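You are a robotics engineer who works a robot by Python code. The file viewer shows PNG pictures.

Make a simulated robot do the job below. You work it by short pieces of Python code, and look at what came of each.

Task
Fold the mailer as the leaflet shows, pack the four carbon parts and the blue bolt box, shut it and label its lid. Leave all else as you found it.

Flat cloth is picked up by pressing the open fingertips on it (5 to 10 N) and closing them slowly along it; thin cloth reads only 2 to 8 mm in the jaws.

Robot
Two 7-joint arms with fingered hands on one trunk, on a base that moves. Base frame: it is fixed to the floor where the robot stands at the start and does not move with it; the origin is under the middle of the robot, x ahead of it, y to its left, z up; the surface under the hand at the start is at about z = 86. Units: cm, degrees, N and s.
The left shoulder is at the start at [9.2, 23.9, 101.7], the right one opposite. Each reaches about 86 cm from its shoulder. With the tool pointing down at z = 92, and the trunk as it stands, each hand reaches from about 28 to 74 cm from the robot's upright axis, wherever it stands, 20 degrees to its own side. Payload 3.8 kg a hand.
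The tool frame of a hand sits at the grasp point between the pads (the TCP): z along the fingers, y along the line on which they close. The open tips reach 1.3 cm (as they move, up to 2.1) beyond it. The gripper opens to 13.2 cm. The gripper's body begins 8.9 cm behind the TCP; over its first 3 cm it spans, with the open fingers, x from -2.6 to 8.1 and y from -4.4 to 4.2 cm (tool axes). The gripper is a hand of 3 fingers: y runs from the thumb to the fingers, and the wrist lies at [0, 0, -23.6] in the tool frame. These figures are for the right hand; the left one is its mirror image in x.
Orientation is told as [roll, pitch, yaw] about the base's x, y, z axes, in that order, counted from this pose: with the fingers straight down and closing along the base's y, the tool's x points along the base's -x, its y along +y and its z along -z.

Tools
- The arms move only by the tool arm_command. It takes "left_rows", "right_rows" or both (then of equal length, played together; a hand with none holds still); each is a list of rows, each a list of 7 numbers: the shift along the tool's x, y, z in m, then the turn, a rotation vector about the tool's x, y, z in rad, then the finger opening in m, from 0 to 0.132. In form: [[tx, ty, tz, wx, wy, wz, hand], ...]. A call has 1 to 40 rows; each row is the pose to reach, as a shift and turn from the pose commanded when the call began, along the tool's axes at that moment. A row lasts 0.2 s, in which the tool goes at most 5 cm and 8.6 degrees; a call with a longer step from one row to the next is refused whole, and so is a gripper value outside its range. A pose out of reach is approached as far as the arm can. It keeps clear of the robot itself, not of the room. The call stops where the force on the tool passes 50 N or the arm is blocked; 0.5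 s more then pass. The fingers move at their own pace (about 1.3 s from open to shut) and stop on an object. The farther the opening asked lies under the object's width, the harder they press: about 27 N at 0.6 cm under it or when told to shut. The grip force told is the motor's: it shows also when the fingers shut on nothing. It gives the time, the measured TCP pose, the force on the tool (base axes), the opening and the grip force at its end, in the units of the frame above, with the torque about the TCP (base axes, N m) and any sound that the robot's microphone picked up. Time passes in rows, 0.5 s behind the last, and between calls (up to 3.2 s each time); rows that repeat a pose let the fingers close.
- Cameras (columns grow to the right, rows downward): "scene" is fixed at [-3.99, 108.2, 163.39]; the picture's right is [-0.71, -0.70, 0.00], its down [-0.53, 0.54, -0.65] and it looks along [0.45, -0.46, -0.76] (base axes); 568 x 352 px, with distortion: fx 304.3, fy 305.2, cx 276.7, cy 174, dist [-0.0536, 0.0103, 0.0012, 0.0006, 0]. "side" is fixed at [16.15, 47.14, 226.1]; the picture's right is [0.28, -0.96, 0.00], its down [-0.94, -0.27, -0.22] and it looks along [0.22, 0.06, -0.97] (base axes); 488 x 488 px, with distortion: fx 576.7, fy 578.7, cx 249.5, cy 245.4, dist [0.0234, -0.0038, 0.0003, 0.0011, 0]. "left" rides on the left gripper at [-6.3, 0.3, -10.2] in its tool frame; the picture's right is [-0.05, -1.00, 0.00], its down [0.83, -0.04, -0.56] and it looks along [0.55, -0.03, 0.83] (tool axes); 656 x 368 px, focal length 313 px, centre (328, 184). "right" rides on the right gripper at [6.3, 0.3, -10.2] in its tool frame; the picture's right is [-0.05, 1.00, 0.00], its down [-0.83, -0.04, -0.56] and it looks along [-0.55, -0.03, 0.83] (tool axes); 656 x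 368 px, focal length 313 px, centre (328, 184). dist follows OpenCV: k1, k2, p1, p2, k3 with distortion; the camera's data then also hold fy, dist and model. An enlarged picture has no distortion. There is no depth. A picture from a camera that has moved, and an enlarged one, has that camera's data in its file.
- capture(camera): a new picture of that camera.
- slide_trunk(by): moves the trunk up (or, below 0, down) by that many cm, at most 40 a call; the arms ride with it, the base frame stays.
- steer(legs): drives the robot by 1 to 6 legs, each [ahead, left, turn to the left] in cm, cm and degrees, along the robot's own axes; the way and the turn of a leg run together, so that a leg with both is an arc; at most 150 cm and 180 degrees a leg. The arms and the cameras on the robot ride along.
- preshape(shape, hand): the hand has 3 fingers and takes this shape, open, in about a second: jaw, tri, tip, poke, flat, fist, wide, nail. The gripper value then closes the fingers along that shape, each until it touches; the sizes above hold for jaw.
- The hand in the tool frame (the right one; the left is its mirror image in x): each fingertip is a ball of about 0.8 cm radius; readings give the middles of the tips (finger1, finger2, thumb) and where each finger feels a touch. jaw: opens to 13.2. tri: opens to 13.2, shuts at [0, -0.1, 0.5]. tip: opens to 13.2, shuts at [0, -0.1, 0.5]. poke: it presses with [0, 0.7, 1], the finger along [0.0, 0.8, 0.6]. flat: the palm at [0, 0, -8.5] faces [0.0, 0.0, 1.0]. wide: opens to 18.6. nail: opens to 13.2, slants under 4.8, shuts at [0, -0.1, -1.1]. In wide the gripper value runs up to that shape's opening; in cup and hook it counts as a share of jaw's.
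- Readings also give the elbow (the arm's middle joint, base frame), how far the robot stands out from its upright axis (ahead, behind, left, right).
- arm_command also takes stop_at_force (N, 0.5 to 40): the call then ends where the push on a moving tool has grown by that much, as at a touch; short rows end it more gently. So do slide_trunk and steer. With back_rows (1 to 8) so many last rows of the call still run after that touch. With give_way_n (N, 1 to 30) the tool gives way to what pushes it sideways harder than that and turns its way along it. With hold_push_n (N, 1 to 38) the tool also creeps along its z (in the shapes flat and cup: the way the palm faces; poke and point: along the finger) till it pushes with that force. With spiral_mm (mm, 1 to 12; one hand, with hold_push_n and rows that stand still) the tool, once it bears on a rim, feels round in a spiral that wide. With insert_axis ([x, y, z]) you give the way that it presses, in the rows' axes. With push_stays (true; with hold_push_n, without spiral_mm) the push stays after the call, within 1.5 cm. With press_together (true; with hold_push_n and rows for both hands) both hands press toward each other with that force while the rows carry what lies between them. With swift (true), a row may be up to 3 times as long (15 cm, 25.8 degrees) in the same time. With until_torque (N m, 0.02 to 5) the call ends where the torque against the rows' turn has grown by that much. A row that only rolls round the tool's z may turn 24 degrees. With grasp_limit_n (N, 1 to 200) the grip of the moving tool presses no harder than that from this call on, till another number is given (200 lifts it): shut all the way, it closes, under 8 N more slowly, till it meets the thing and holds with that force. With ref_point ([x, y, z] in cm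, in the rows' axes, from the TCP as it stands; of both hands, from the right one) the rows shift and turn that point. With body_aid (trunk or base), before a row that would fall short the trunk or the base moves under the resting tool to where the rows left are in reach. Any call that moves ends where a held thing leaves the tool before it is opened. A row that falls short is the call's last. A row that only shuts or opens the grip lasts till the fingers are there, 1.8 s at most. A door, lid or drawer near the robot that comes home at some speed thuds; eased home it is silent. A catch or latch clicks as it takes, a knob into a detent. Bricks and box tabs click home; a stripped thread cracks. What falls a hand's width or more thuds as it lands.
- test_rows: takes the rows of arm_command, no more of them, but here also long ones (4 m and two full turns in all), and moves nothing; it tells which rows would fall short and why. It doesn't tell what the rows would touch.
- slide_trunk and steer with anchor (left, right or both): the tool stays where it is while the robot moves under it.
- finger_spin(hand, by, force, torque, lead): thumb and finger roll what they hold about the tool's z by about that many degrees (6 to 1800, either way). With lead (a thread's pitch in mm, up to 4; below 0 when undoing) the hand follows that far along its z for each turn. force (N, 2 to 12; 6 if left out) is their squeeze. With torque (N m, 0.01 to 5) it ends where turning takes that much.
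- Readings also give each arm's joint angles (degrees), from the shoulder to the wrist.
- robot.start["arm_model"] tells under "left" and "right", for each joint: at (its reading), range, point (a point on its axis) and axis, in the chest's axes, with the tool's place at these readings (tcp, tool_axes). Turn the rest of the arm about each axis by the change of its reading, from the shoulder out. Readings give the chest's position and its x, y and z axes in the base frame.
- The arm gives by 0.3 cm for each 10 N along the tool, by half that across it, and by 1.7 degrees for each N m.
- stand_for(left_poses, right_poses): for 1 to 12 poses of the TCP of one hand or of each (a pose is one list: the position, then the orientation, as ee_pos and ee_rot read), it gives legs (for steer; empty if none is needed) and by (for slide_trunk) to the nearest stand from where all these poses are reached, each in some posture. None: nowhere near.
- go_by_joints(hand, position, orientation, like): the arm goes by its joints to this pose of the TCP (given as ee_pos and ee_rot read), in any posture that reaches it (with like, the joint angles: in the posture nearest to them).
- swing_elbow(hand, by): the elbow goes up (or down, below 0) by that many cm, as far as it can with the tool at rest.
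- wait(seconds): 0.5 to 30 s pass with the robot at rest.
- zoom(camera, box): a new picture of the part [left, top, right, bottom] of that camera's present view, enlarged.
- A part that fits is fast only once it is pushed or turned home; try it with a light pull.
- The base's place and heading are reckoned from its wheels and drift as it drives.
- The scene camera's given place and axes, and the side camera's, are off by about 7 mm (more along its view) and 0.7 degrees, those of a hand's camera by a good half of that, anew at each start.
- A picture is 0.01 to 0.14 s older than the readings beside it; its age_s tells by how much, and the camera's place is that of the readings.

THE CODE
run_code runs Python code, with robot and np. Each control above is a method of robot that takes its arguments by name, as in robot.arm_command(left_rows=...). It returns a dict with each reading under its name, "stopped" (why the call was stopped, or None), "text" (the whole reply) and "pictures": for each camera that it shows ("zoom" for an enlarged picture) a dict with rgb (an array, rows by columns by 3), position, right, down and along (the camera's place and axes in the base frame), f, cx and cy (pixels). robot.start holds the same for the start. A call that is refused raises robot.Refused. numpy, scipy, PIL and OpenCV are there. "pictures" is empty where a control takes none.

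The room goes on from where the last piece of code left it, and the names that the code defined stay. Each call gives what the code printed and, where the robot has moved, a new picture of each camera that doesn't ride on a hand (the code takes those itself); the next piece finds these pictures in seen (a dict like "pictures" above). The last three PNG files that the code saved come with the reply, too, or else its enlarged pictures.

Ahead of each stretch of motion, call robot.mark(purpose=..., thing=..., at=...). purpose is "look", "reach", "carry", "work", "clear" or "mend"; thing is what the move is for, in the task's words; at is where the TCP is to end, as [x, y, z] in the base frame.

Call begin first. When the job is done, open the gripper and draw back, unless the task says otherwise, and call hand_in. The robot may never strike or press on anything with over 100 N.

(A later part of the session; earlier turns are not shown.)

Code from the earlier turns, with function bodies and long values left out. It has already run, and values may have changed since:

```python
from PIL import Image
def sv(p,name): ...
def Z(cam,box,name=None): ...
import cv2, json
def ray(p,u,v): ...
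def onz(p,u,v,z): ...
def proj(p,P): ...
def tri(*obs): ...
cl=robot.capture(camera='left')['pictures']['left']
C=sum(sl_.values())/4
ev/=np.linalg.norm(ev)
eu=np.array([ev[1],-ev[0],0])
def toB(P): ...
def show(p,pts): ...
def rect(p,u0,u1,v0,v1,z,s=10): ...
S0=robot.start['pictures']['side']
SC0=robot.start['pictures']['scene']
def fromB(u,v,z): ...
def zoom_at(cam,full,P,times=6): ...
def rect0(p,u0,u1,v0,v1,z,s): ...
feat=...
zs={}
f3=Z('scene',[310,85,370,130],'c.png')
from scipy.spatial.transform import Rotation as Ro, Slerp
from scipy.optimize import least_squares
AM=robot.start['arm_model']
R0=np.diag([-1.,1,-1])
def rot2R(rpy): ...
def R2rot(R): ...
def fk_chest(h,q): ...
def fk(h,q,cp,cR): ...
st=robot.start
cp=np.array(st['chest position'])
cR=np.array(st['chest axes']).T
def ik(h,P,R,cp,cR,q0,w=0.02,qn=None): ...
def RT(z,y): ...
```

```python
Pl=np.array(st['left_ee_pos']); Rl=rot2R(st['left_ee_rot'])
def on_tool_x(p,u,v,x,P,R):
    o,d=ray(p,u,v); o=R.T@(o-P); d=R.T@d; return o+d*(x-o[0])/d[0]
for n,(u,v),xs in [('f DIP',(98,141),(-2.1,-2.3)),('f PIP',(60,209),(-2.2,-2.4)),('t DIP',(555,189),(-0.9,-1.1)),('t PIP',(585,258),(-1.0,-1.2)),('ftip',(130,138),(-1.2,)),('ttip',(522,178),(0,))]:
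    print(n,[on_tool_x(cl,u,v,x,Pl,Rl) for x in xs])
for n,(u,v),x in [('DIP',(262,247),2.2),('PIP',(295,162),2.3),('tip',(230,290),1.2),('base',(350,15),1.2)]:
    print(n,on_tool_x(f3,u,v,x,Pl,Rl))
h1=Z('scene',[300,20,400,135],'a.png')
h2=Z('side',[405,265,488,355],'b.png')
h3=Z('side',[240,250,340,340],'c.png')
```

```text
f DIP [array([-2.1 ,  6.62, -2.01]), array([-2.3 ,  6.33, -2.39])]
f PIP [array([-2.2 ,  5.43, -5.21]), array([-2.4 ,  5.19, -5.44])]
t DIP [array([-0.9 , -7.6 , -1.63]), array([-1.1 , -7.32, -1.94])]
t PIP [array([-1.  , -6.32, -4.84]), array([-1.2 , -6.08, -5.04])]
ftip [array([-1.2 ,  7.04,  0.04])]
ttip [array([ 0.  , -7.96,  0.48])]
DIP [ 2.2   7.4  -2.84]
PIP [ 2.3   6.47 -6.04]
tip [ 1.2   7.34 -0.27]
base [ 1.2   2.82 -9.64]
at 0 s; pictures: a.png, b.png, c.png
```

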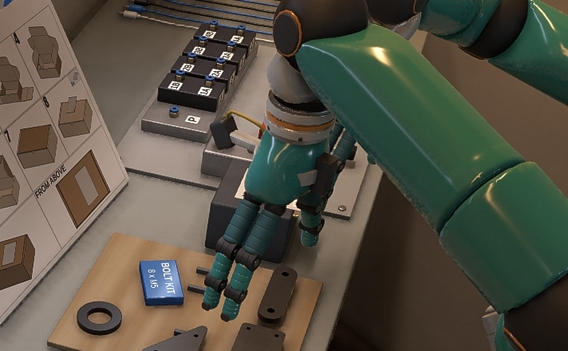

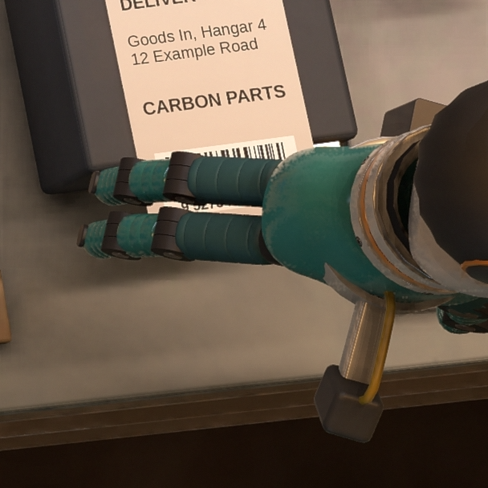

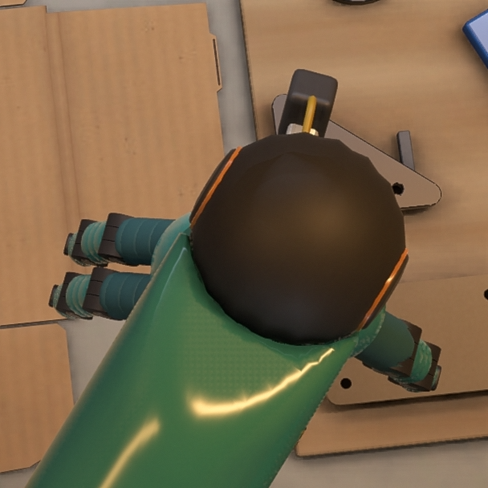

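```python
KEYS=['t','stopped']
def brief(r,hands=('left','right'),j=True):
    print('t',r['t'],'stopped:',r['stopped'])
    for h in hands:
        print(h,'B',toB(np.array(r[h+'_ee_pos'])),'rot',r[h+'_ee_rot'],'F',r[h+'_force'],'T',r[h+'_torque'],'w',r[h+'_gripper_width'],'gf',r[h+'_gripper_force'],('q',r[h+'_joint angles']) if j else '')
    for line in r['text'].split('\n'):
        k=line.split(':')[0]
        if k not in st and k not in ('t',): print('  >',line)
tgt=fromB(-54,13,0)
x0,y0,h0=st['robot x, y, heading']; th=np.radians(22.07-h0)
d=Ro.from_euler('z',-h0,degrees=True).as_matrix()@(tgt-np.array([x0,y0,0]))
V=np.array([[np.sin(th),-(1-np.cos(th))],[1-np.cos(th),np.sin(th)]])/th
leg=np.linalg.solve(V,d[:2]); print(tgt,leg,np.degrees(th))
robot.mark(purpose='reach',thing='mailer',at=fromB(-10,20,105).tolist())
r=robot.slide_trunk(by=8); print(r['text'])
if not r['stopped']:
    r=robot.steer(legs=[[float(leg[0]),float(leg[1]),float(np.degrees(th))]]); print(r['text'])
last=r
```

```text
[-22.97  63.49   0.  ] [-10.78  67.54] 22.17
t: 2.1
left_ee_pos: [32.23, 42.46, 115.97]
left_ee_rot: [0.0, -0.1, 0.0]
left_force: [-0.7, 0.1, 0.4]
left_torque: [0.0, 0.01, -0.01]
left_gripper_width: 13.18
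left_gripper_force: 0.2
left_shape: jaw
left_fingertips: [[-1.21, 7.36, 0.51], [1.17, 7.34, 0.52], [0.05, -7.5, 0.45]]
left_joint angles: [68.0, 122.1, -12.1, 104.2, -52.5, 113.7, -63.6]
left_elbow: [7.53, 52.16, 125.97]
right_ee_pos: [43.38, 6.74, 105.32]
right_ee_rot: [-0.1, -0.1, 0.1]
right_force: [-0.7, 0.4, 0.4]
right_torque: [-0.02, -0.04, -0.01]
right_gripper_width: 13.18
right_gripper_force: 0.0
right_shape: jaw
right_fingertips: [[1.19, 7.4, 0.51], [-1.2, 7.42, 0.46], [0.01, -7.49, 0.45]]
right_joint angles: [118.0, 24.1, -50.0, 85.1, 93.8, -115.0, -1.5]
right_elbow: [39.77, -19.9, 116.26]
trunk travel left (down, up): [-40.5, 7.7]
robot x, y, heading: [0.34, -0.36, -0.1]
stands out: [48.2, 28.0, 59.8, 30.2]
chest position: [3.17, -0.02, 110.6]
chest axes: [[0.9195, 0.0, -0.3932], [0.0, 1.0, 0.0], [0.3932, 0.0, 0.9195]]
t: 8.6
left_ee_pos: [-8.59, 115.48, 116.05]
left_ee_rot: [0.0, -0.1, 21.7]
left_force: [0.5, 0.4, 0.3]
left_torque: [0.03, 0.01, 0.02]
left_gripper_width: 13.18
left_gripper_force: 0.0
left_shape: jaw
left_fingertips: [[-1.21, 7.36, 0.51], [1.17, 7.34, 0.52], [0.05, -7.5, 0.45]]
left_joint angles: [68.1, 122.2, -12.0, 104.1, -52.5, 113.7, -63.6]
left_elbow: [-35.59, 115.33, 125.74]
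right_ee_pos: [15.05, 86.56, 105.3]
right_ee_rot: [0.1, -0.1, 21.5]
right_force: [0.0, -0.5, 0.9]
right_torque: [-0.03, 0.03, 0.01]
right_gripper_width: 13.18
right_gripper_force: 0.1
right_shape: jaw
right_fingertips: [[1.19, 7.4, 0.51], [-1.2, 7.42, 0.46], [0.01, -7.49, 0.45]]
right_joint angles: [118.0, 24.2, -50.0, 85.1, 93.8, -115.1, -1.6]
right_elbow: [21.62, 60.38, 116.22]
trunk travel left (down, up): [-40.5, 7.7]
robot x, y, heading: [-22.43, 63.91, 21.7]
stands out: [48.2, 28.0, 59.7, 30.2]
chest position: [-19.98, 65.23, 110.59]
chest axes: [[0.8543, 0.3397, -0.3934], [-0.3693, 0.9293, 0.0005], [0.3657, 0.1448, 0.9194]]
at 9 s; pictures: scene, side
```

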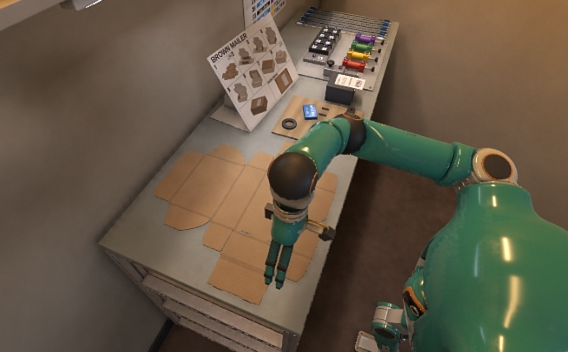

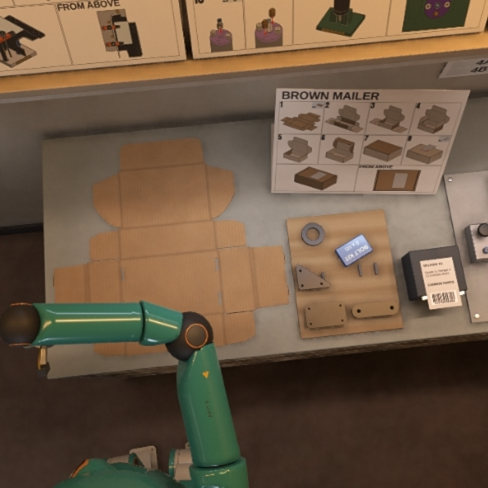

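```python
S1=seen['side']; SC1=seen['scene']
partsS=Z('side',[280,205,410,340],'a.png'); labS=Z('side',[395,235,476,316])
partsC=Z('scene',[265,85,375,160]); labC=Z('scene',[310,62,400,118])
cr1=robot.capture(camera='right')['pictures']['right']
Image.fromarray(cr1['rgb']).resize((1312,736),Image.LANCZOS).save('b.png')
im=Image.new('RGB',(1060,710)); im.paste(Image.fromarray(labS['rgb']),(0,0)); im.paste(Image.fromarray(partsC['rgb']),(490,0)); im.paste(Image.fromarray(labC['rgb']),(490,355)); im.save('c.png')
```

```text
at 9 s; pictures: a.png, b.png, c.png
```

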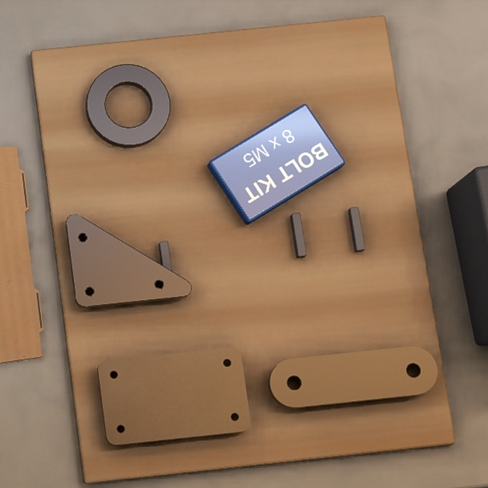

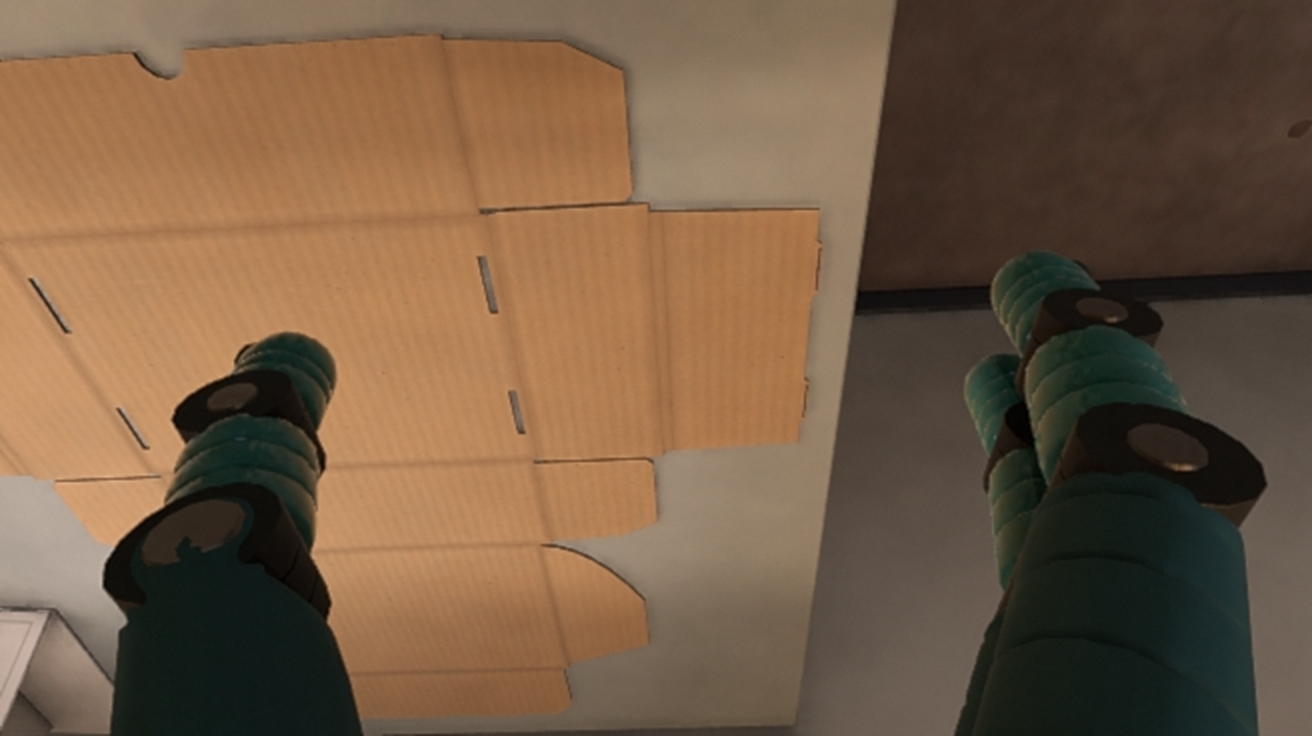

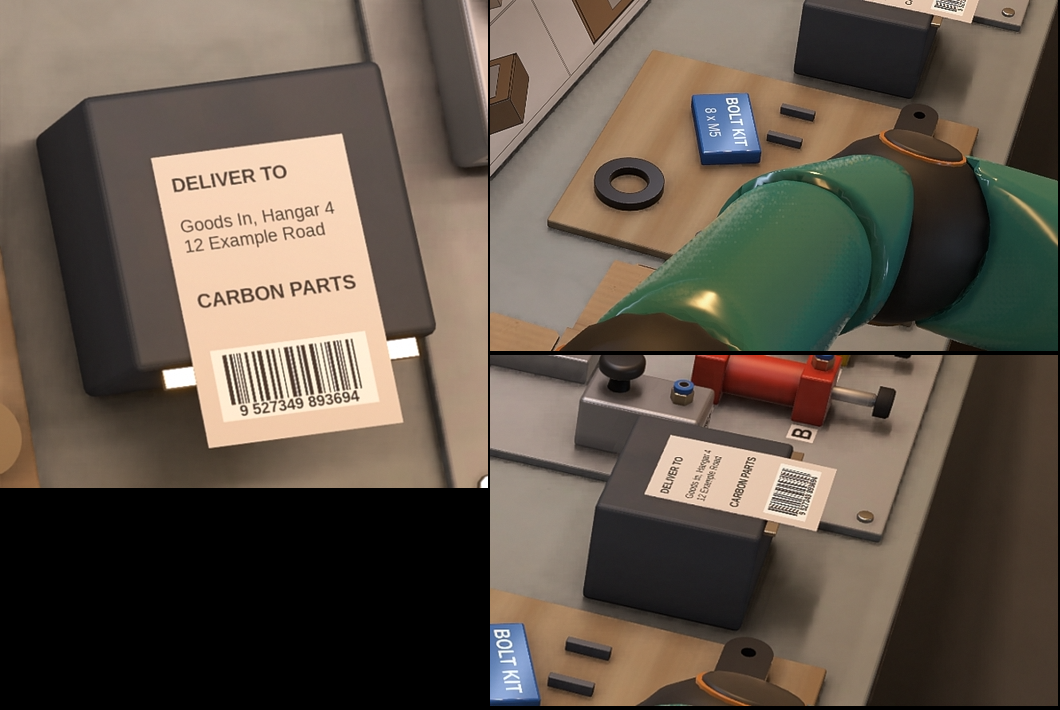

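```python
obs=[((4.15+1.625,11.62),(520,433)),((4.15-1.625,11.62),(513,391)),((-4.15+1.625,11.62),(494,312)),((-4.15-1.625,11.62),(482,257)),
((4.15+1.625,-11.62),(147,448)),((4.15-1.625,-11.62),(119,408)),((-4.15+1.625,-11.62),(68,332)),((-4.15-1.625,-11.62),(31,279)),
((7.27,28.27),(799,441)),((-7.27,28.27),(820,209)),((-7.95,20.05),(648,203)),((-13.85,19.38),(624,70)),((-15.63,11.9),(442,35)),((22.2,18),(646,600)),((27.8,18),(649,643)),((30.95,11.12),(569,668))]
def fitplane(p,obs,z=None,sc=2,free_cam=True):
    def model(x):
        c,s=np.cos(np.radians(x[2])),np.sin(np.radians(x[2]))
        q=dict(p); Rc=Ro.from_rotvec(np.radians(x[5:8])).as_matrix()
        for k in ('right','down','along'): q[k]=Rc@p[k]
        res=[]
        for (u,v),(a,b) in obs:
            u*=x[4]; v*=x[4]
            res+=list(proj(q,[x[0]+c*u-s*v,x[1]+s*u+c*v,x[3]])-(np.array([a,b])+.5)/sc+.5)
        return np.r_[np.array(res)/0.5,(x[4]-1)/0.005,x[5:8]/0.3,(0 if z is None else (x[3]-z)/0.02)]
    s=least_squares(model,[32,72,22,86.3,1,0,0,0]); return s.x,np.abs(s.fun).max()
print(fitplane(cr1,obs)); print(fitplane(cr1,obs,z=86.2))
for (u,v),(a,b) in obs: print((u,v),toB(onz(cr1,a/2-.25,b/2-.25,86.3)))
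for a,b in [(896,2),(856,315),(796,724)]: print(toB(onz(cr1,a/2,b/2,86.15)))
```

```text
(array([33.8 , 71.57, 21.65, 86.45,  1.  ,  0.07, -0.01,  0.  ]), np.float64(2.3341463354267944))
(array([33.94, 71.5 , 21.65, 86.2 ,  1.01,  0.09,  0.06, -0.  ]), np.float64(2.330258523873681))
(5.775, 11.62) [ 7.56 10.53 86.3 ]
(2.5250000000000004, 11.62) [ 4.42 10.69 86.3 ]
(-2.5250000000000004, 11.62) [-0.78 10.65 86.3 ]
(-5.775, 11.62) [-3.93 10.69 86.3 ]
(5.775, -11.62) [  7.35 -12.64  86.3 ]
(2.5250000000000004, -11.62) [  4.24 -12.69  86.3 ]
(-2.5250000000000004, -11.62) [ -0.95 -12.67  86.3 ]
(-5.775, -11.62) [ -4.12 -12.72  86.3 ]
(7.27, 28.27) [ 9.22 27.45 86.3 ]
(-7.27, 28.27) [-5.41 27.49 86.3 ]
(-7.95, 20.05) [-6.21 19.23 86.3 ]
(-13.85, 19.38) [-12.07  18.6   86.3 ]
(-15.63, 11.9) [-13.85  11.17  86.3 ]
(22.2, 18) [24.21 17.03 86.3 ]
(27.8, 18) [29.72 16.89 86.3 ]
(30.95, 11.12) [32.86 10.01 86.3 ]
[-13.89  29.9   86.15]
[ 0.68 29.99 86.15]
[43.53 29.53 86.15]
at 9 s; pictures: none, as the robot has not moved
```

```python
from scipy.interpolate import PchipInterpolator, CubicSpline
C_old,eu_old,ev_old=C.copy(),eu.copy(),ev.copy()
YAW=21.65
C=np.array([33.85,71.55,86.3]); eu=np.array([np.cos(np.radians(YAW)),np.sin(np.radians(YAW)),0]); ev=np.array([-eu[1],eu[0],0])
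RB=np.c_[eu,ev,[0,0,1.]]
def W(P): return fromB(P[0],P[1],P[2])
def meas(h,r=None):
    r=r or last
    return toB(np.array(r[h+'_ee_pos'])), RB.T@rot2R(r[h+'_ee_rot'])
cmd={}
def sync(h,w=None):
    P,R=meas(h); cmd[h]=[P,R,cmd[h][2] if (w is None and h in cmd) else w]
sync('left',13.2); sync('right',13.2)
def ang(Ra,Rb): return np.degrees(Ro.from_matrix(Ra.T@Rb).magnitude())
def dense(start,keys,smooth=True,step=3.5,astep=7.0,wstep=2.0):
    ks=[start]+[[np.array(k[0],float),k[1],k[2]] for k in keys]
    s=[0]
    for a,b in zip(ks,ks[1:]): s.append(s[-1]+max(np.linalg.norm(b[0]-a[0])/step,ang(a[1],b[1])/astep,abs(b[2]-a[2])/wstep,1e-3))
    s=np.array(s); Ps=np.array([k[0] for k in ks]); ws=np.array([k[2] for k in ks])
    fP=PchipInterpolator(s,Ps) if smooth and len(ks)>2 else (lambda t: np.array([np.interp(t,s,Ps[:,i]) for i in range(3)]).T)
    sl=Slerp(s,Ro.from_matrix(np.array([k[1] for k in ks])))
    return s[-1],(lambda t:[np.array(fP(min(t,s[-1]))),sl(min(t,s[-1])).as_matrix(),float(np.interp(t,s,ws))])
def ease(n,e=2):
    v=np.ones(n)
    for i in range(min(e,n//2)): v[i]=min(v[i],(i+1)/(e+1)); v[-1-i]=min(v[-1-i],(i+1)/(e+1))
    return np.cumsum(v)/v.sum()
def steps_ok(start,ps):
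    a=start
    for b in ps:
        if np.linalg.norm(b[0]-a[0])>4.9 or ang(a[1],b[1])>8.4: return False
        a=b
    return True
def plan(n=None,e=2,starts=None,**kw):
    hs={h:kw.pop(h) for h in ('left','right') if h in kw}
    S={h:(starts or cmd)[h] for h in hs}
    D={h:dense(S[h],k,**kw) for h,k in hs.items()}
    n=n or int(np.ceil(max(d[0] for d in D.values())+e))
    while True:
        out={h:[d[1](t*d[0]) for t in ease(n,e)] for h,d in D.items()}
        if all(steps_ok(S[h],out[h]) for h in out): return out
        n+=1
def rows(h,ps,start=None):
    P0,R0_,_=start or cmd[h]
    return [[*map(float,R0_.T@(P-P0)/100),*map(float,Ro.from_matrix(R0_.T@R).as_rotvec()),float(np.clip(w,0,18.6))/100] for P,R,w in ps]
def test(pl):
    n=len(next(iter(pl.values()))); idx=list(range(n)) if n<=40 else sorted(set(np.linspace(0,n-1,40).round().astype(int)))
    r=robot.test_rows(**{h+'_rows':rows(h,[ps[i] for i in idx]) for h,ps in pl.items()}); print(n,'rows:',r['text']); return r
def go(pl,quiet=False,**kw):
    global last
    n=len(next(iter(pl.values())))
    nch=int(np.ceil(n/40)); b=np.linspace(0,n,nch+1).round().astype(int)
    for i0,i1 in zip(b,b[1:]):
        r=robot.arm_command(**{h+'_rows':rows(h,ps[i0:i1]) for h,ps in pl.items()},**kw); last=r
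        for h,ps in pl.items():
            cmd[h]=list(ps[i1-1])
            P,R=meas(h)
            if r['stopped'] or 'hold_push_n' in kw or np.linalg.norm(P-cmd[h][0])>0.8 or ang(R,cmd[h][1])>3:
                print('  resync',h,'off by',P-cmd[h][0],round(ang(R,cmd[h][1]),1)); sync(h)
        if r['stopped']: break
    if not quiet: brief(r)
    return r
def mark(purpose,thing,P): robot.mark(purpose=purpose,thing=thing,at=[float(x) for x in W(P)])
def Rax(axis,deg): return Ro.from_rotvec(np.radians(deg)*np.array(axis,float)/np.linalg.norm(axis)).as_matrix()
U_,V_,Z_=np.eye(3)
Rdown=RT((0,0,-1),(0,1,0))
Rhold=Rax(U_,1.5)@Rax(V_,-22)@Rdown
def tipsB(P,R,tp): return np.array([P+R@np.array(t) for t in tp])
print(Rhold, tipsB(np.zeros(3),Rhold,last['right_fingertips']))
print(cmd)
pl=plan(right=[((-2,0,93),Rhold,13.2),((-1,-2,88.7),Rhold,13.2),((-14.5,14.7,88),Rhold,13.2)]); test(pl)
```

```text
[[-0.93  0.    0.37]
 [ 0.01  1.    0.02]
 [-0.37  0.03 -0.93]] [[-0.91  7.42 -0.72]
 [ 1.28  7.42  0.22]
 [ 0.16 -7.48 -0.62]]
{'left': [array([-23.24,  56.49, 116.05]), array([[-1., -0.,  0.],
       [-0.,  1.,  0.],
       [-0., -0., -1.]]), 13.2], 'right': [array([-11.94,  20.89, 105.3 ]), array([[-1.,  0.,  0.],
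       [ 0.,  1.,  0.],
       [-0.,  0., -1.]]), 13.2]}
20 rows: every row is in reach
right fingertips at the last pose, as now bent (base frame): [[11.3, 86.4, 87.3], [13.4, 87.2, 88.2], [17.8, 72.9, 87.5]]
at 9 s; pictures: scene, side
```

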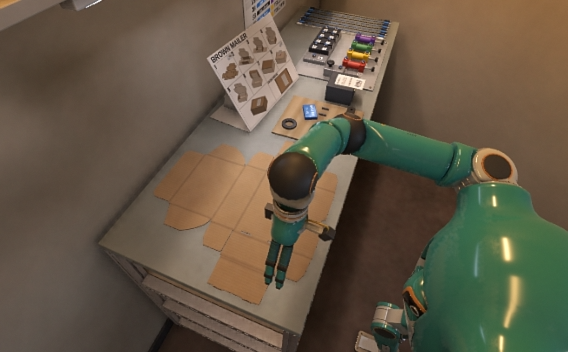

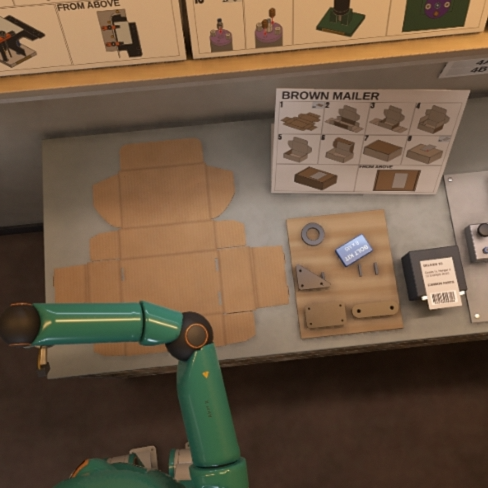

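```python
mark('reach','mailer',(-0.5,-2,87.8))
r=go(plan(right=[((-1.5,0,93),Rhold,13.2),((-0.5,-2,89.0),Rhold,13.2)]))
cr2=robot.capture(camera='right')['pictures']['right']
r=go(plan(n=9,e=0,right=[((-0.5,-2,86.9),Rhold,13.2)]),stop_at_force=4)
print(r['text'])
cr3=robot.capture(camera='right')['pictures']['right']
Image.fromarray(cr3['rgb']).resize((1312,736),Image.LANCZOS).save('b.png')
```

```text
t 11.2 stopped: None
left B [-23.19  56.55 116.02] rot [0.0, -0.1, 21.7] F [-0.6, 0.4, 0.1] T [0.01, -0.01, 0.01] w 13.18 gf 0.1 ('q', [68.1, 121.9, -12.6, 104.4, -52.7, 113.4, -63.5])
right B [-0.6  -2.   88.99] rot [1.4, -22.1, 21.4] F [-0.7, -0.2, 0.2] T [0.03, -0.04, 0.0] w 13.18 gf 0.1 ('q', [98.8, 65.8, -70.9, 113.5, 70.5, -78.5, -17.3])
  > right joints allow a turn about the tool's z of: [210.0, -160.0]
  resync right off by [-0.05  0.07  0.87] 0.2
t 13.3 stopped: stopped in row 8 (right hand): the force on the tool changed by as much as was asked; the commanded pose now lies on the row's line, as far along as the tool got
left B [-23.21  56.54 116.01] rot [0.0, -0.1, 21.7] F [0.0, -0.6, -0.4] T [-0.02, 0.0, 0.01] w 13.18 gf 0.1 ('q', [68.1, 121.9, -12.6, 104.5, -52.7, 113.5, -63.5])
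right B [-0.55 -1.93 87.77] rot [1.5, -22.0, 21.3] F [0.1, -0.4, 0.6] T [0.01, 0.01, 0.02] w 13.19 gf 0.1 ('q', [97.5, 65.3, -71.4, 113.3, 68.9, -77.5, -16.9])
  > right_touch: [[1.38, 7.5, 1.2], -, -]
  > right joints allow a turn about the tool's z of: [210.0, -160.0]
  > stopped in row 8 (right hand): the force on the tool changed by as much as was asked; the commanded pose now lies on the row's line, as far along as the tool got
t: 13.3
left_ee_pos: [-8.58, 115.54, 116.01]
left_ee_rot: [0.0, -0.1, 21.7]
left_force: [0.0, -0.6, -0.4]
left_torque: [-0.02, 0.0, 0.01]
left_gripper_width: 13.18
left_gripper_force: 0.1
left_shape: jaw
left_fingertips: [[-1.21, 7.36, 0.51], [1.17, 7.34, 0.52], [0.05, -7.5, 0.45]]
left_joint angles: [68.1, 121.9, -12.6, 104.5, -52.7, 113.5, -63.5]
left_elbow: [-35.22, 115.51, 126.06]
right_ee_pos: [34.05, 69.55, 87.77]
right_ee_rot: [1.5, -22.0, 21.3]
right_force: [0.1, -0.4, 0.6]
right_torque: [0.01, 0.01, 0.02]
right_gripper_width: 13.19
right_gripper_force: 0.1
right_shape: jaw
right_fingertips: [[1.19, 7.4, 0.51], [-1.2, 7.42, 0.46], [0.01, -7.49, 0.45]]
right_touch: [[1.38, 7.5, 1.2], -, -]
right_joint angles: [97.5, 65.3, -71.4, 113.3, 68.9, -77.5, -16.9]
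right_elbow: [23.88, 35.92, 111.58]
right joints allow a turn about the tool's z of: [210.0, -160.0]
trunk travel left (down, up): [-40.7, 7.5]
robot x, y, heading: [-22.44, 63.92, 21.7]
stands out: [57.3, 28.0, 59.8, 50.0]
chest position: [-20.12, 65.29, 110.9]
chest axes: [[0.8563, 0.3404, -0.3884], [-0.3694, 0.9293, 0.0], [0.361, 0.1434, 0.9215]]
stopped in row 8 (right hand): the force on the tool changed by as much as was asked; the commanded pose now lies on the row's line, as far along as the tool got
at 13 s; pictures: scene, side, b.png
```

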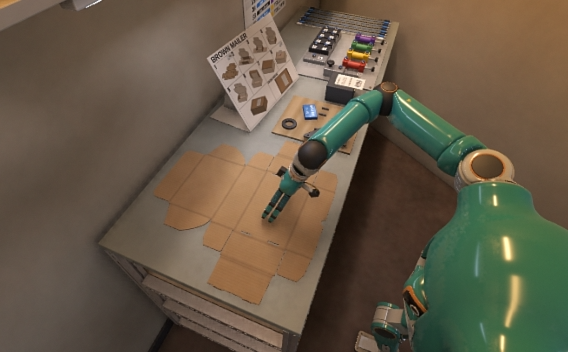

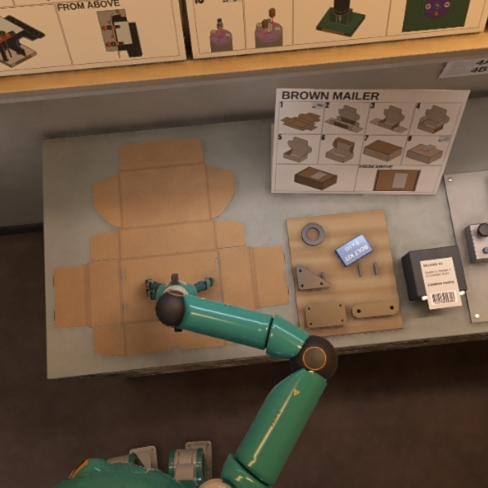

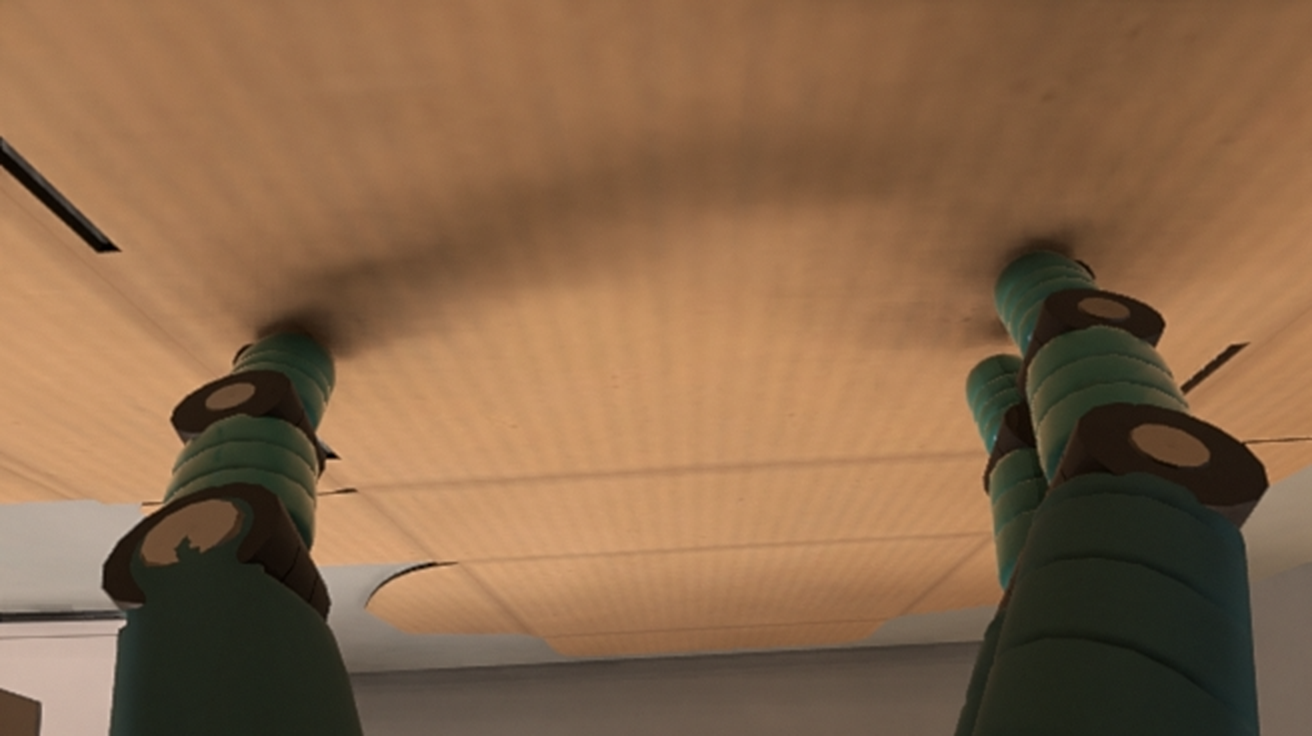

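```python
ZT=86.25
P0=cmd['right'][0].copy(); Rh2=Rax(U_,0.6)@cmd['right'][1]
P1=P0+np.array([-13.5,16.7,0])
mark('work','mailer',P1)
s0=[P0,Rh2,13.2]
pl=plan(starts={'right':s0},right=[(P1,Rh2,13.2)],step=1.8,e=3)
pl['right']=[s0]*3+pl['right']
ia=[float(x) for x in cmd['right'][1].T@np.array([0,0,-1.])]
r=go(pl,hold_push_n=7,insert_axis=ia,push_stays=True)
```

```text
resync right off by [ 0.17 -0.08 -0.05] 0.3
t 17.4 stopped: None
left B [-23.21  56.53 116.03] rot [0.0, -0.1, 21.7] F [0.2, 0.4, -0.6] T [0.01, 0.01, 0.03] w 13.18 gf 0.1 ('q', [68.1, 121.9, -12.6, 104.5, -52.7, 113.4, -63.5])
right B [-13.88  14.69  87.72] rot [1.9, -22.1, 21.3] F [2.5, -0.4, 6.0] T [-0.24, -0.08, -0.01] w 13.19 gf 0.0 ('q', [103.5, 37.5, -73.1, 124.3, 64.3, -96.2, 17.5])
  > right_still pressing with: 7
  > right_touch: [[1.49, 7.76, 1.15], -, [0.56, -8.36, 0.99]]
  > right joints allow a turn about the tool's z of: [160.0, -200.0]
at 17 s; pictures: scene, side
```

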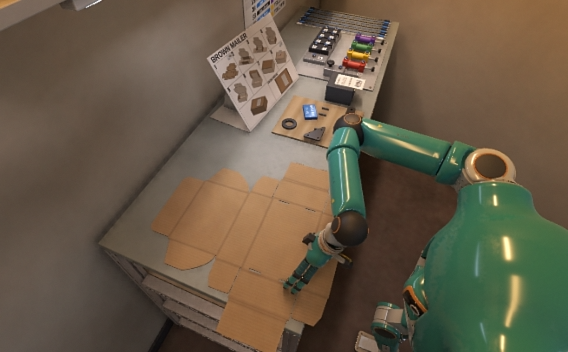

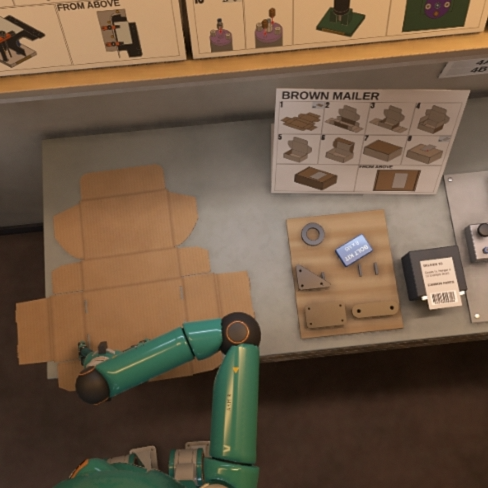

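```python
# pixel picks in the 6x tiles (25 px/cm): tile centre = feat (side) or feat+(1,-1.5) (scene)
def tilept(k,cam,px,py):
    u,v=feat[k]
    if cam==1: u+=1; v-=1.5
    u=u+3-py/25; v=v+3-px/25
    P=C_old+u*eu_old+v*ev_old; P[2]=86.3
    return proj(zs[k][cam],P),zs[k][cam],(u,v)
tp={'sLF':((75,75),(71,77)),'sLN':((75,75),(71,79)),'sRF':((75,75),(76,75)),'sRN':((75,75),(76,77)),'LendF':((75,75),(68,80)),'LendN':((74,75),(68,82)),'RendF':((75,75),(83,72)),
'earLN':((53,64),(49,70)),'earLF':((53,87),(47,90)),'earRF':((97,87),(101,85)),'notch':((76,64),(73,68)),'wingL':((73,76),(67,74)),'wingR':((74,75),(79,66)),'lidLf':((73,78),(70,73)),'lidRf':((78,77),(79,70))}
camobs={'side':[],'scene':[]}
for k,(a,b) in tp.items():
    px,p,uv=tilept(k,0,*a); camobs['side'].append((p,px,W((uv[0],uv[1],86.25))))
    px,p,_=tilept(k,1,*b); camobs['scene'].append((p,px,W((uv[0],uv[1],86.25))))
CORR={}
def apply(p,c):
    q=dict(p); Rc=Ro.from_rotvec(np.radians(c[3:6])).as_matrix()
    for k in ('right','down','along'): q[k]=Rc@p[k]
    q['position']=p['position']+c[:3]; return q
for cam in camobs:
    def f(c): return np.r_[np.concatenate([(proj(apply(p,c),P)-px)/0.8 for p,px,P in camobs[cam]]),c[:3]/1.2,c[3:]/0.7]
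    s=least_squares(f,np.zeros(6)); CORR[cam]=s.x; print(cam,s.x,np.abs(s.fun).max())
def cal(p,cam): return apply(p,CORR[cam]) if cam in CORR else p
def ZC(cam,box,name=None): return cal(Z(cam,box,name),cam)
def CAP(cam): return cal(robot.capture(camera=cam)['pictures'][cam],cam)
# blank model
HU,HV,HW=7.85,12.25,7.75
def blank(A={},pose=(0,0,0)):
    g=lambda k:A.get(k,0); out={}
    def T(R,t): M=np.eye(4); M[:3,:3]=R; M[:3,3]=t; return M
    def H(axis,pt,deg): R=Rax(axis,deg); pt=np.array(pt,float); return T(R,pt-R@pt)
    B=T(Rax(Z_,pose[2]),(pose[0],pose[1],ZT))
    def add(n,M,pts): out[n]=np.array([(M@np.array([a,b,0,1.]))[:3] for a,b in pts])
    add('base',B,[(HU,HV),(HU,-HV),(-HU,-HV),(-HU,HV)])
    for su,n in ((1,'back'),(-1,'front')):
        M=B@H(V_,(su*HU,0,0),-su*g(n)); add(n,M,[(su*HU,11.95),(su*15.6,11.95),(su*15.6,-11.95),(su*HU,-11.95)])
        for sv_,m in ((1,'L'),(-1,'R')):
            add(n+m,M@H(U_,(0,sv_*11.95,0),sv_*g(n+m)),[(su*8.2,sv_*11.95),(su*8.25,sv_*19.1),(su*8.5,sv_*19.38),(su*13.85,sv_*19.38),(su*15.07,sv_*17),(su*15.5,sv_*11.95)])
        if su==1:
            L=M@H(V_,(15.6,0,0),-g('lid')); add('lid',L,[(15.6,11.15),(30.95,11.15),(30.95,-11.15),(15.6,-11.15)])
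            add('tuck',L@H(V_,(30.95,0,0),-g('tuck')),[(30.95,10.65),(36,10.65),(37.5,10.05),(38.1,8.6),(38.1,-8.6),(37.5,-10.05),(36,-10.65),(30.95,-10.65)])
            for sv_,m in ((1,'L'),(-1,'R')):
                add('wing'+m,L@H(U_,(0,sv_*11.15,0),sv_*g('wing'+m)),[(15.85,sv_*11.15),(16.0,sv_*12.3),(17.0,sv_*14.3),(19.2,sv_*16.4),(22.25,sv_*18),(27.8,sv_*18),(30.4,sv_*11.15)])
    for s,m in ((1,'L'),(-1,'R')):
        M=B@H(U_,(0,s*HV,0),s*g('out'+m)); add('out'+m,M,[(7.95,s*HV),(7.95,s*20.05),(-7.95,s*20.05),(-7.95,s*HV)])
        b=g('in'+m); M2=M@H(U_,(0,s*20.05,0),s*b/2)@H(U_,(0,s*20.65,0),s*b/2)
        add('in'+m,M2,[(7.56,s*20.65),(7.27,s*28.27),(-7.27,s*28.27),(-7.56,s*20.65)])
        for su in (1,-1): add('slot%s%d'%(m,su),B,[(su*2.52,s*11.38),(su*5.78,s*11.38),(su*5.78,s*11.86),(su*2.52,s*11.86)])
    return out
def overlay(p,A,pose,name=None,sc=2,extra=None,only=None):
    im=cv2.resize(p['rgb'],None,fx=sc,fy=sc,interpolation=cv2.INTER_CUBIC)
    m=blank(A,pose) if A is not None else {}
    m.update(extra or {})
    for n,pts in m.items():
        if only and n not in only and n not in (extra or {}): continue
        for a,b in zip(pts,np.roll(pts,-1,0)):
            for t in np.linspace(0,1,max(3,int(np.linalg.norm(a-b)*3))):
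                P=W(a+(b-a)*t)
                if (P-p['position'])@p['along']<1: continue
                x,y=(proj(p,P)+.5)*sc-.5
                if 0<=x<im.shape[1] and 0<=y<im.shape[0]: cv2.circle(im,(int(round(x)),int(round(y))),1,(0,255,255),-1)
    if name: Image.fromarray(im).save(name)
    return im
pose=[-13.3,16.6,0]
zA=ZC('side',[0,155,260,415]); overlay(zA,{},pose,'a.png')
zB=ZC('scene',[140,155,360,352]); overlay(zB,{},pose,'b.png')
c=CAP('right'); overlay(c,{},pose,'c.png')
```

```text
side [ 1.6  -0.05 -0.07 -0.   -0.04 -0.42] 1.3344715365567568
scene [ 1.77  0.84 -0.09  0.12  0.48 -0.63] 1.4745930841983228
at 17 s; pictures: a.png, b.png, c.png
```

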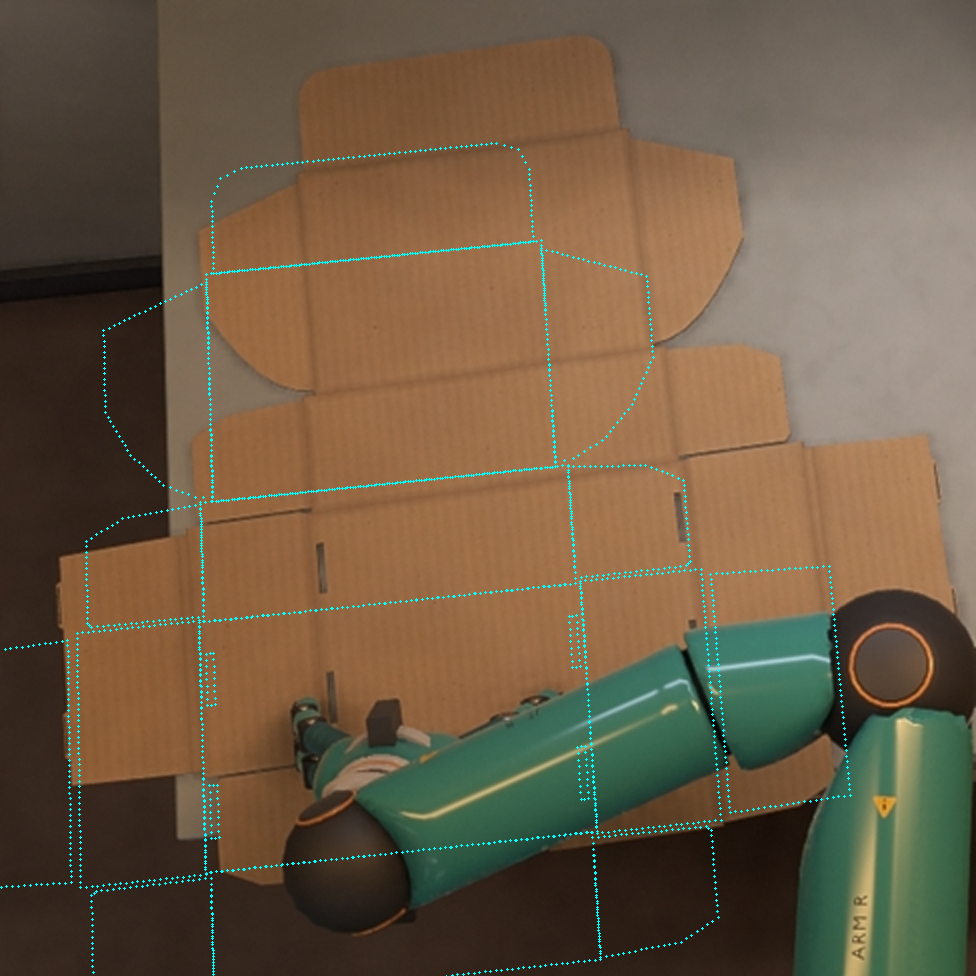

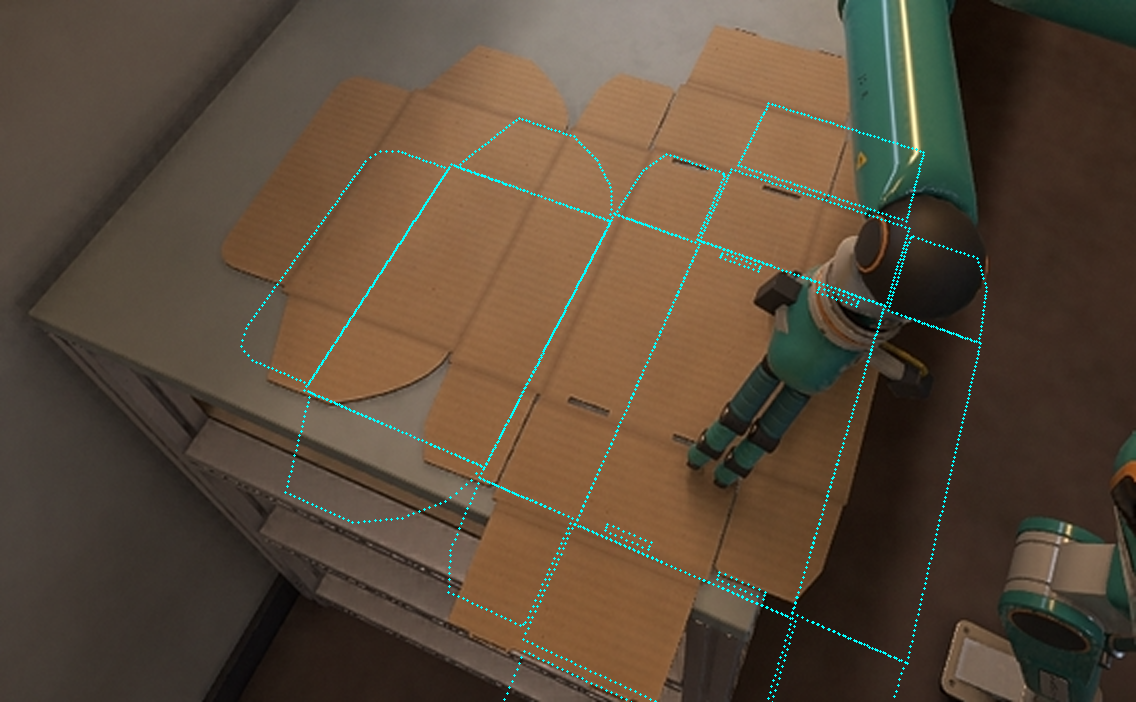

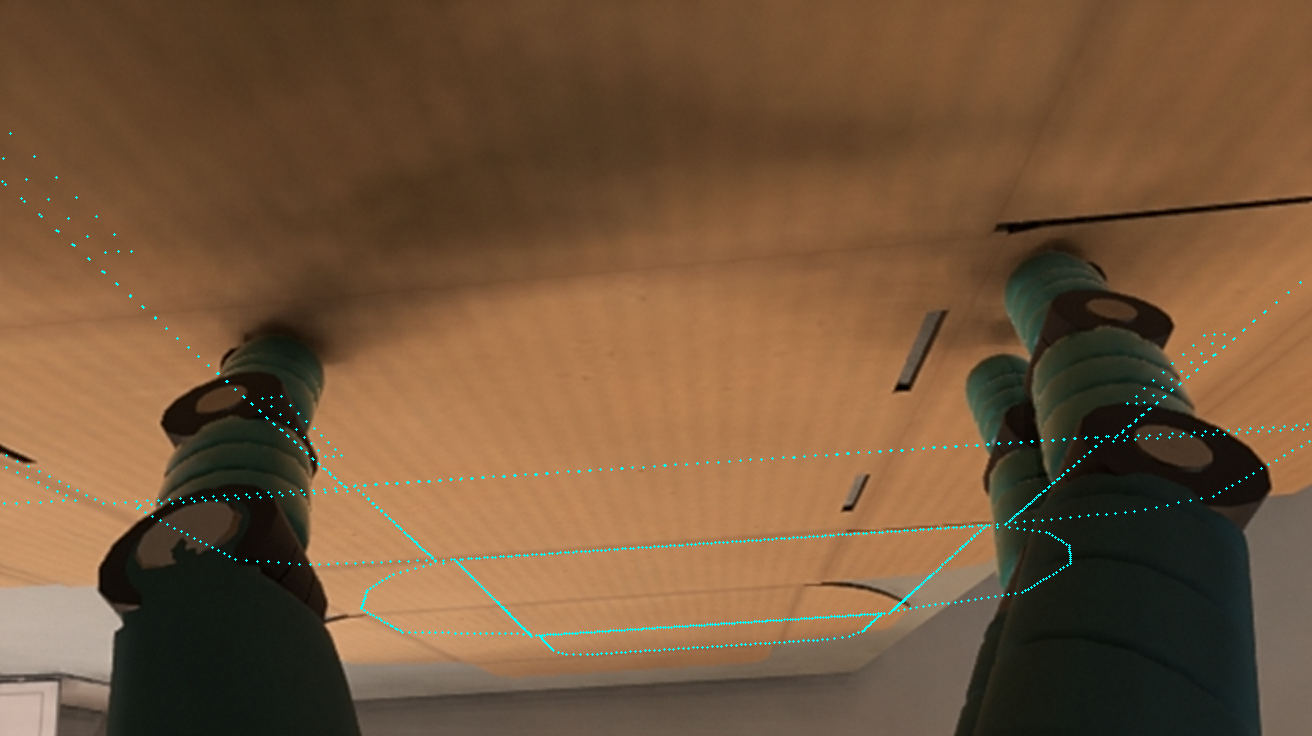

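```python
def fitbox(obs,x0,keys=(),A0={},verbose=True):
    # obs: (picture, panel, corner index or (i,j,t), px, py, scale)
    def pt(m,n,i):
        if isinstance(i,tuple): return m[n][i[0]]*(1-i[2])+m[n][i[1]]*i[2]
        return m[n][i]
    def f(x):
        A=dict(A0); A.update(dict(zip(keys,x[3:]))); m=blank(A,x[:3])
        res=[(proj(p,W(pt(m,n,i)))+.5)*sc-.5-np.array([a,b]) for p,n,i,a,b,sc in obs]
        return np.r_[np.concatenate(res),(x[3:]-np.array([A0.get(k,0) for k in keys]))*0.01]
    s=least_squares(f,np.r_[x0,[A0.get(k,0) for k in keys]],loss='soft_l1',f_scale=3)
    A=dict(A0); A.update({k:round(float(v),1) for k,v in zip(keys,s.x[3:])})
    if verbose: print('pose',s.x[:3],A,'res',np.linalg.norm(s.fun[:2*len(obs)].reshape(-1,2),axis=1).round(1))
    return list(s.x[:3]),A
far=(1,2,.5); near=(0,3,.5)
pose,_=fitbox([(zA,'slotL1',far,319,543,2),(zA,'slotL1',near,324,593,2),(zA,'slotR1',far,678,492,2),(zA,'slotR1',near,682,541,2),(zA,'inL',1,60,557,2),(zA,'inR',1,927,435,2),(zA,'lid',2,628,128,2),(zA,'inL',2,72,785,2)],pose)
fitbox([(c,'slotL-1',far,935,311,2),(c,'slotL-1',near,902,391,2),(c,'slotL1',near,863,476,2),(c,'slotL1',far,848,510,2)],pose)
print(last['right_fingertips'])
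```

```text
pose [-6.48  9.09  2.24] {} res [0.8 0.2 1.3 1.1 0.5 0.6 1.2 1. ]
pose [-6.14  9.5   2.05] {} res [3.2 1.4 5.7 3.1]
[[1.21, 7.56, 0.55], [-1.2, 7.42, 0.46], [0.0, -7.69, 0.33]]
at 17 s; pictures: none, as the robot has not moved
```

```python
pose=[-6.4,9.2,2.2]
def BX(P,R=None):
    Rz=Rax(Z_,pose[2]); Q=Rz@np.array([P[0],P[1],0.])+np.array([pose[0],pose[1],ZT+P[2]])
    return Q if R is None else (Q,Rz@R)
Pc=cmd['right'][0]; Rc=cmd['right'][1]
Pn,Rn=BX((-1,-2,1.55),Rdown)
mark('mend','mailer',Pn)
pl=plan(right=[(Pc+[0.3,-0.3,1.3],Rc,13.2),(Pn+[-0.8,0.8,1.2],Rn,10.5),(Pn,Rn,10)]); test(pl)
r=go(pl)
r=go({'right':[[Pn,Rn,10]]*6},hold_push_n=14,push_stays=True); print(r['right_fingertips'])
```

```text
7 rows: every row is in reach
right fingertips at the last pose, as now bent (base frame): [[20.1, 81.8, 87.0], [22.4, 82.7, 87.0], [27.3, 68.4, 87.1]]
t 19.3 stopped: None
left B [-23.36  56.57 115.98] rot [0.0, -0.2, 21.7] F [0.6, -0.3, 0.0] T [0.05, -0.01, -0.01] w 13.18 gf 0.0 ('q', [68.1, 121.9, -12.6, 104.5, -52.7, 113.4, -63.5])
right B [-7.6   7.23 87.59] rot [0.4, 0.0, 23.5] F [-1.1, -1.1, 7.1] T [-0.08, -0.01, -0.07] w 10.16 gf 18.9 ('q', [99.6, 47.7, -66.1, 102.4, 87.1, -93.4, -15.9])
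  > right_touch: [[1.2, 6.05, 1.38], [-1.15, 6.11, 1.43], [-0.05, -6.52, 1.33]]
  > right joints allow a turn about the tool's z of: [190.0, -150.0]
  resync right off by [-0.11  0.   -0.15] 0.7
t 20.8 stopped: stopped in row 6 (right hand): the held thing left the tool; the commanded pose is now the measured one
left B [-23.29  56.58 116.02] rot [0.0, -0.1, 21.7] F [0.0, -0.6, -0.5] T [0.01, -0.01, 0.01] w 13.18 gf 0.0 ('q', [68.2, 121.9, -12.6, 104.4, -52.7, 113.5, -63.5])
right B [-7.43  7.17 87.65] rot [0.6, -0.2, 23.5] F [0.6, 0.5, 0.5] T [-0.01, 0.01, -0.02] w 10.1 gf 0.1 ('q', [99.6, 47.7, -66.0, 102.4, 87.0, -93.4, -16.0])
  > left_mean force: [0.24, -0.29, 0.2]
  > right_mean force: [-0.03, -0.69, 12.06]
  > right joints allow a turn about the tool's z of: [190.0, -150.0]
  > stopped in row 6 (right hand): the held thing left the tool; the commanded pose is now the measured one
[[1.2, 5.99, 0.54], [-1.2, 6.06, 0.48], [0.05, -6.18, 0.44]]
at 21 s; pictures: scene, side
```

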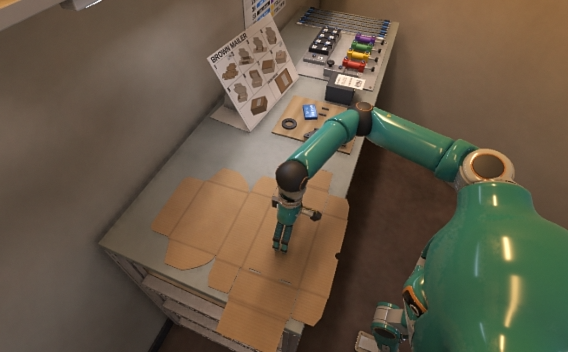

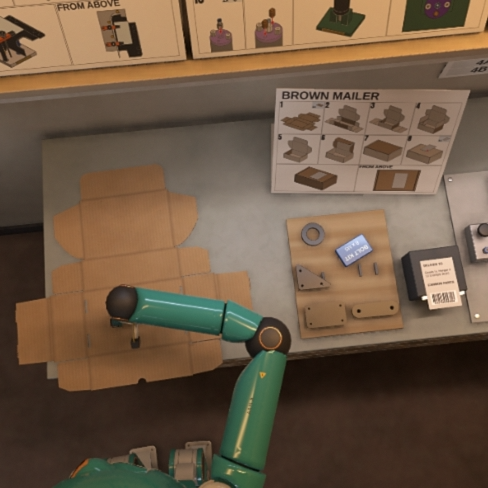

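```python
sync('right',10)
P0,Rr0,_=cmd['right']
tgtpose=[-13.5,16.7,0]
dR=Rax(Z_,tgtpose[2]-pose[2]); 
P1=dR@(P0-np.array([pose[0],pose[1],0]))+np.array([tgtpose[0],tgtpose[1],0])
mark('work','mailer',P1)
s0=[P0,Rr0,10]
pl=plan(right=[(P1,dR@Rr0,10)],step=0.9,e=2)
pl['right']=[s0]*5+pl['right']
r=go(pl,hold_push_n=12,push_stays=True); print(r['right_fingertips'])
zA=ZC('side',[0,155,260,415]); overlay(zA,{},tgtpose,'a.png')
c=CAP('right'); overlay(c,{},tgtpose,'c.png')
```

```text
resync right off by [ 0.15 -0.04 -0.02] 0.3
t 25.1 stopped: None
left B [-23.34  56.57 116.  ] rot [0.0, -0.1, 21.7] F [0.2, -0.1, 0.1] T [0.03, -0.01, 0.0] w 13.18 gf 0.1 ('q', [68.1, 121.9, -12.6, 104.5, -52.7, 113.4, -63.5])
right B [-14.46  14.67  87.63] rot [0.3, -0.3, 21.4] F [4.5, -1.8, 11.9] T [-0.17, -0.01, 0.07] w 9.98 gf 0.1 ('q', [101.7, 37.0, -66.9, 108.7, 85.7, -95.3, 3.0])
  > right_still pressing with: 12
  > right_touch: [[1.24, 6.12, 1.41], -, [0.23, -6.5, 1.29]]
  > right joints allow a turn about the tool's z of: [170.0, -170.0]
[[1.26, 5.78, 0.52], [-1.2, 5.84, 0.48], [0.02, -5.88, 0.39]]
at 25 s; pictures: scene, side, a.png, c.png
```

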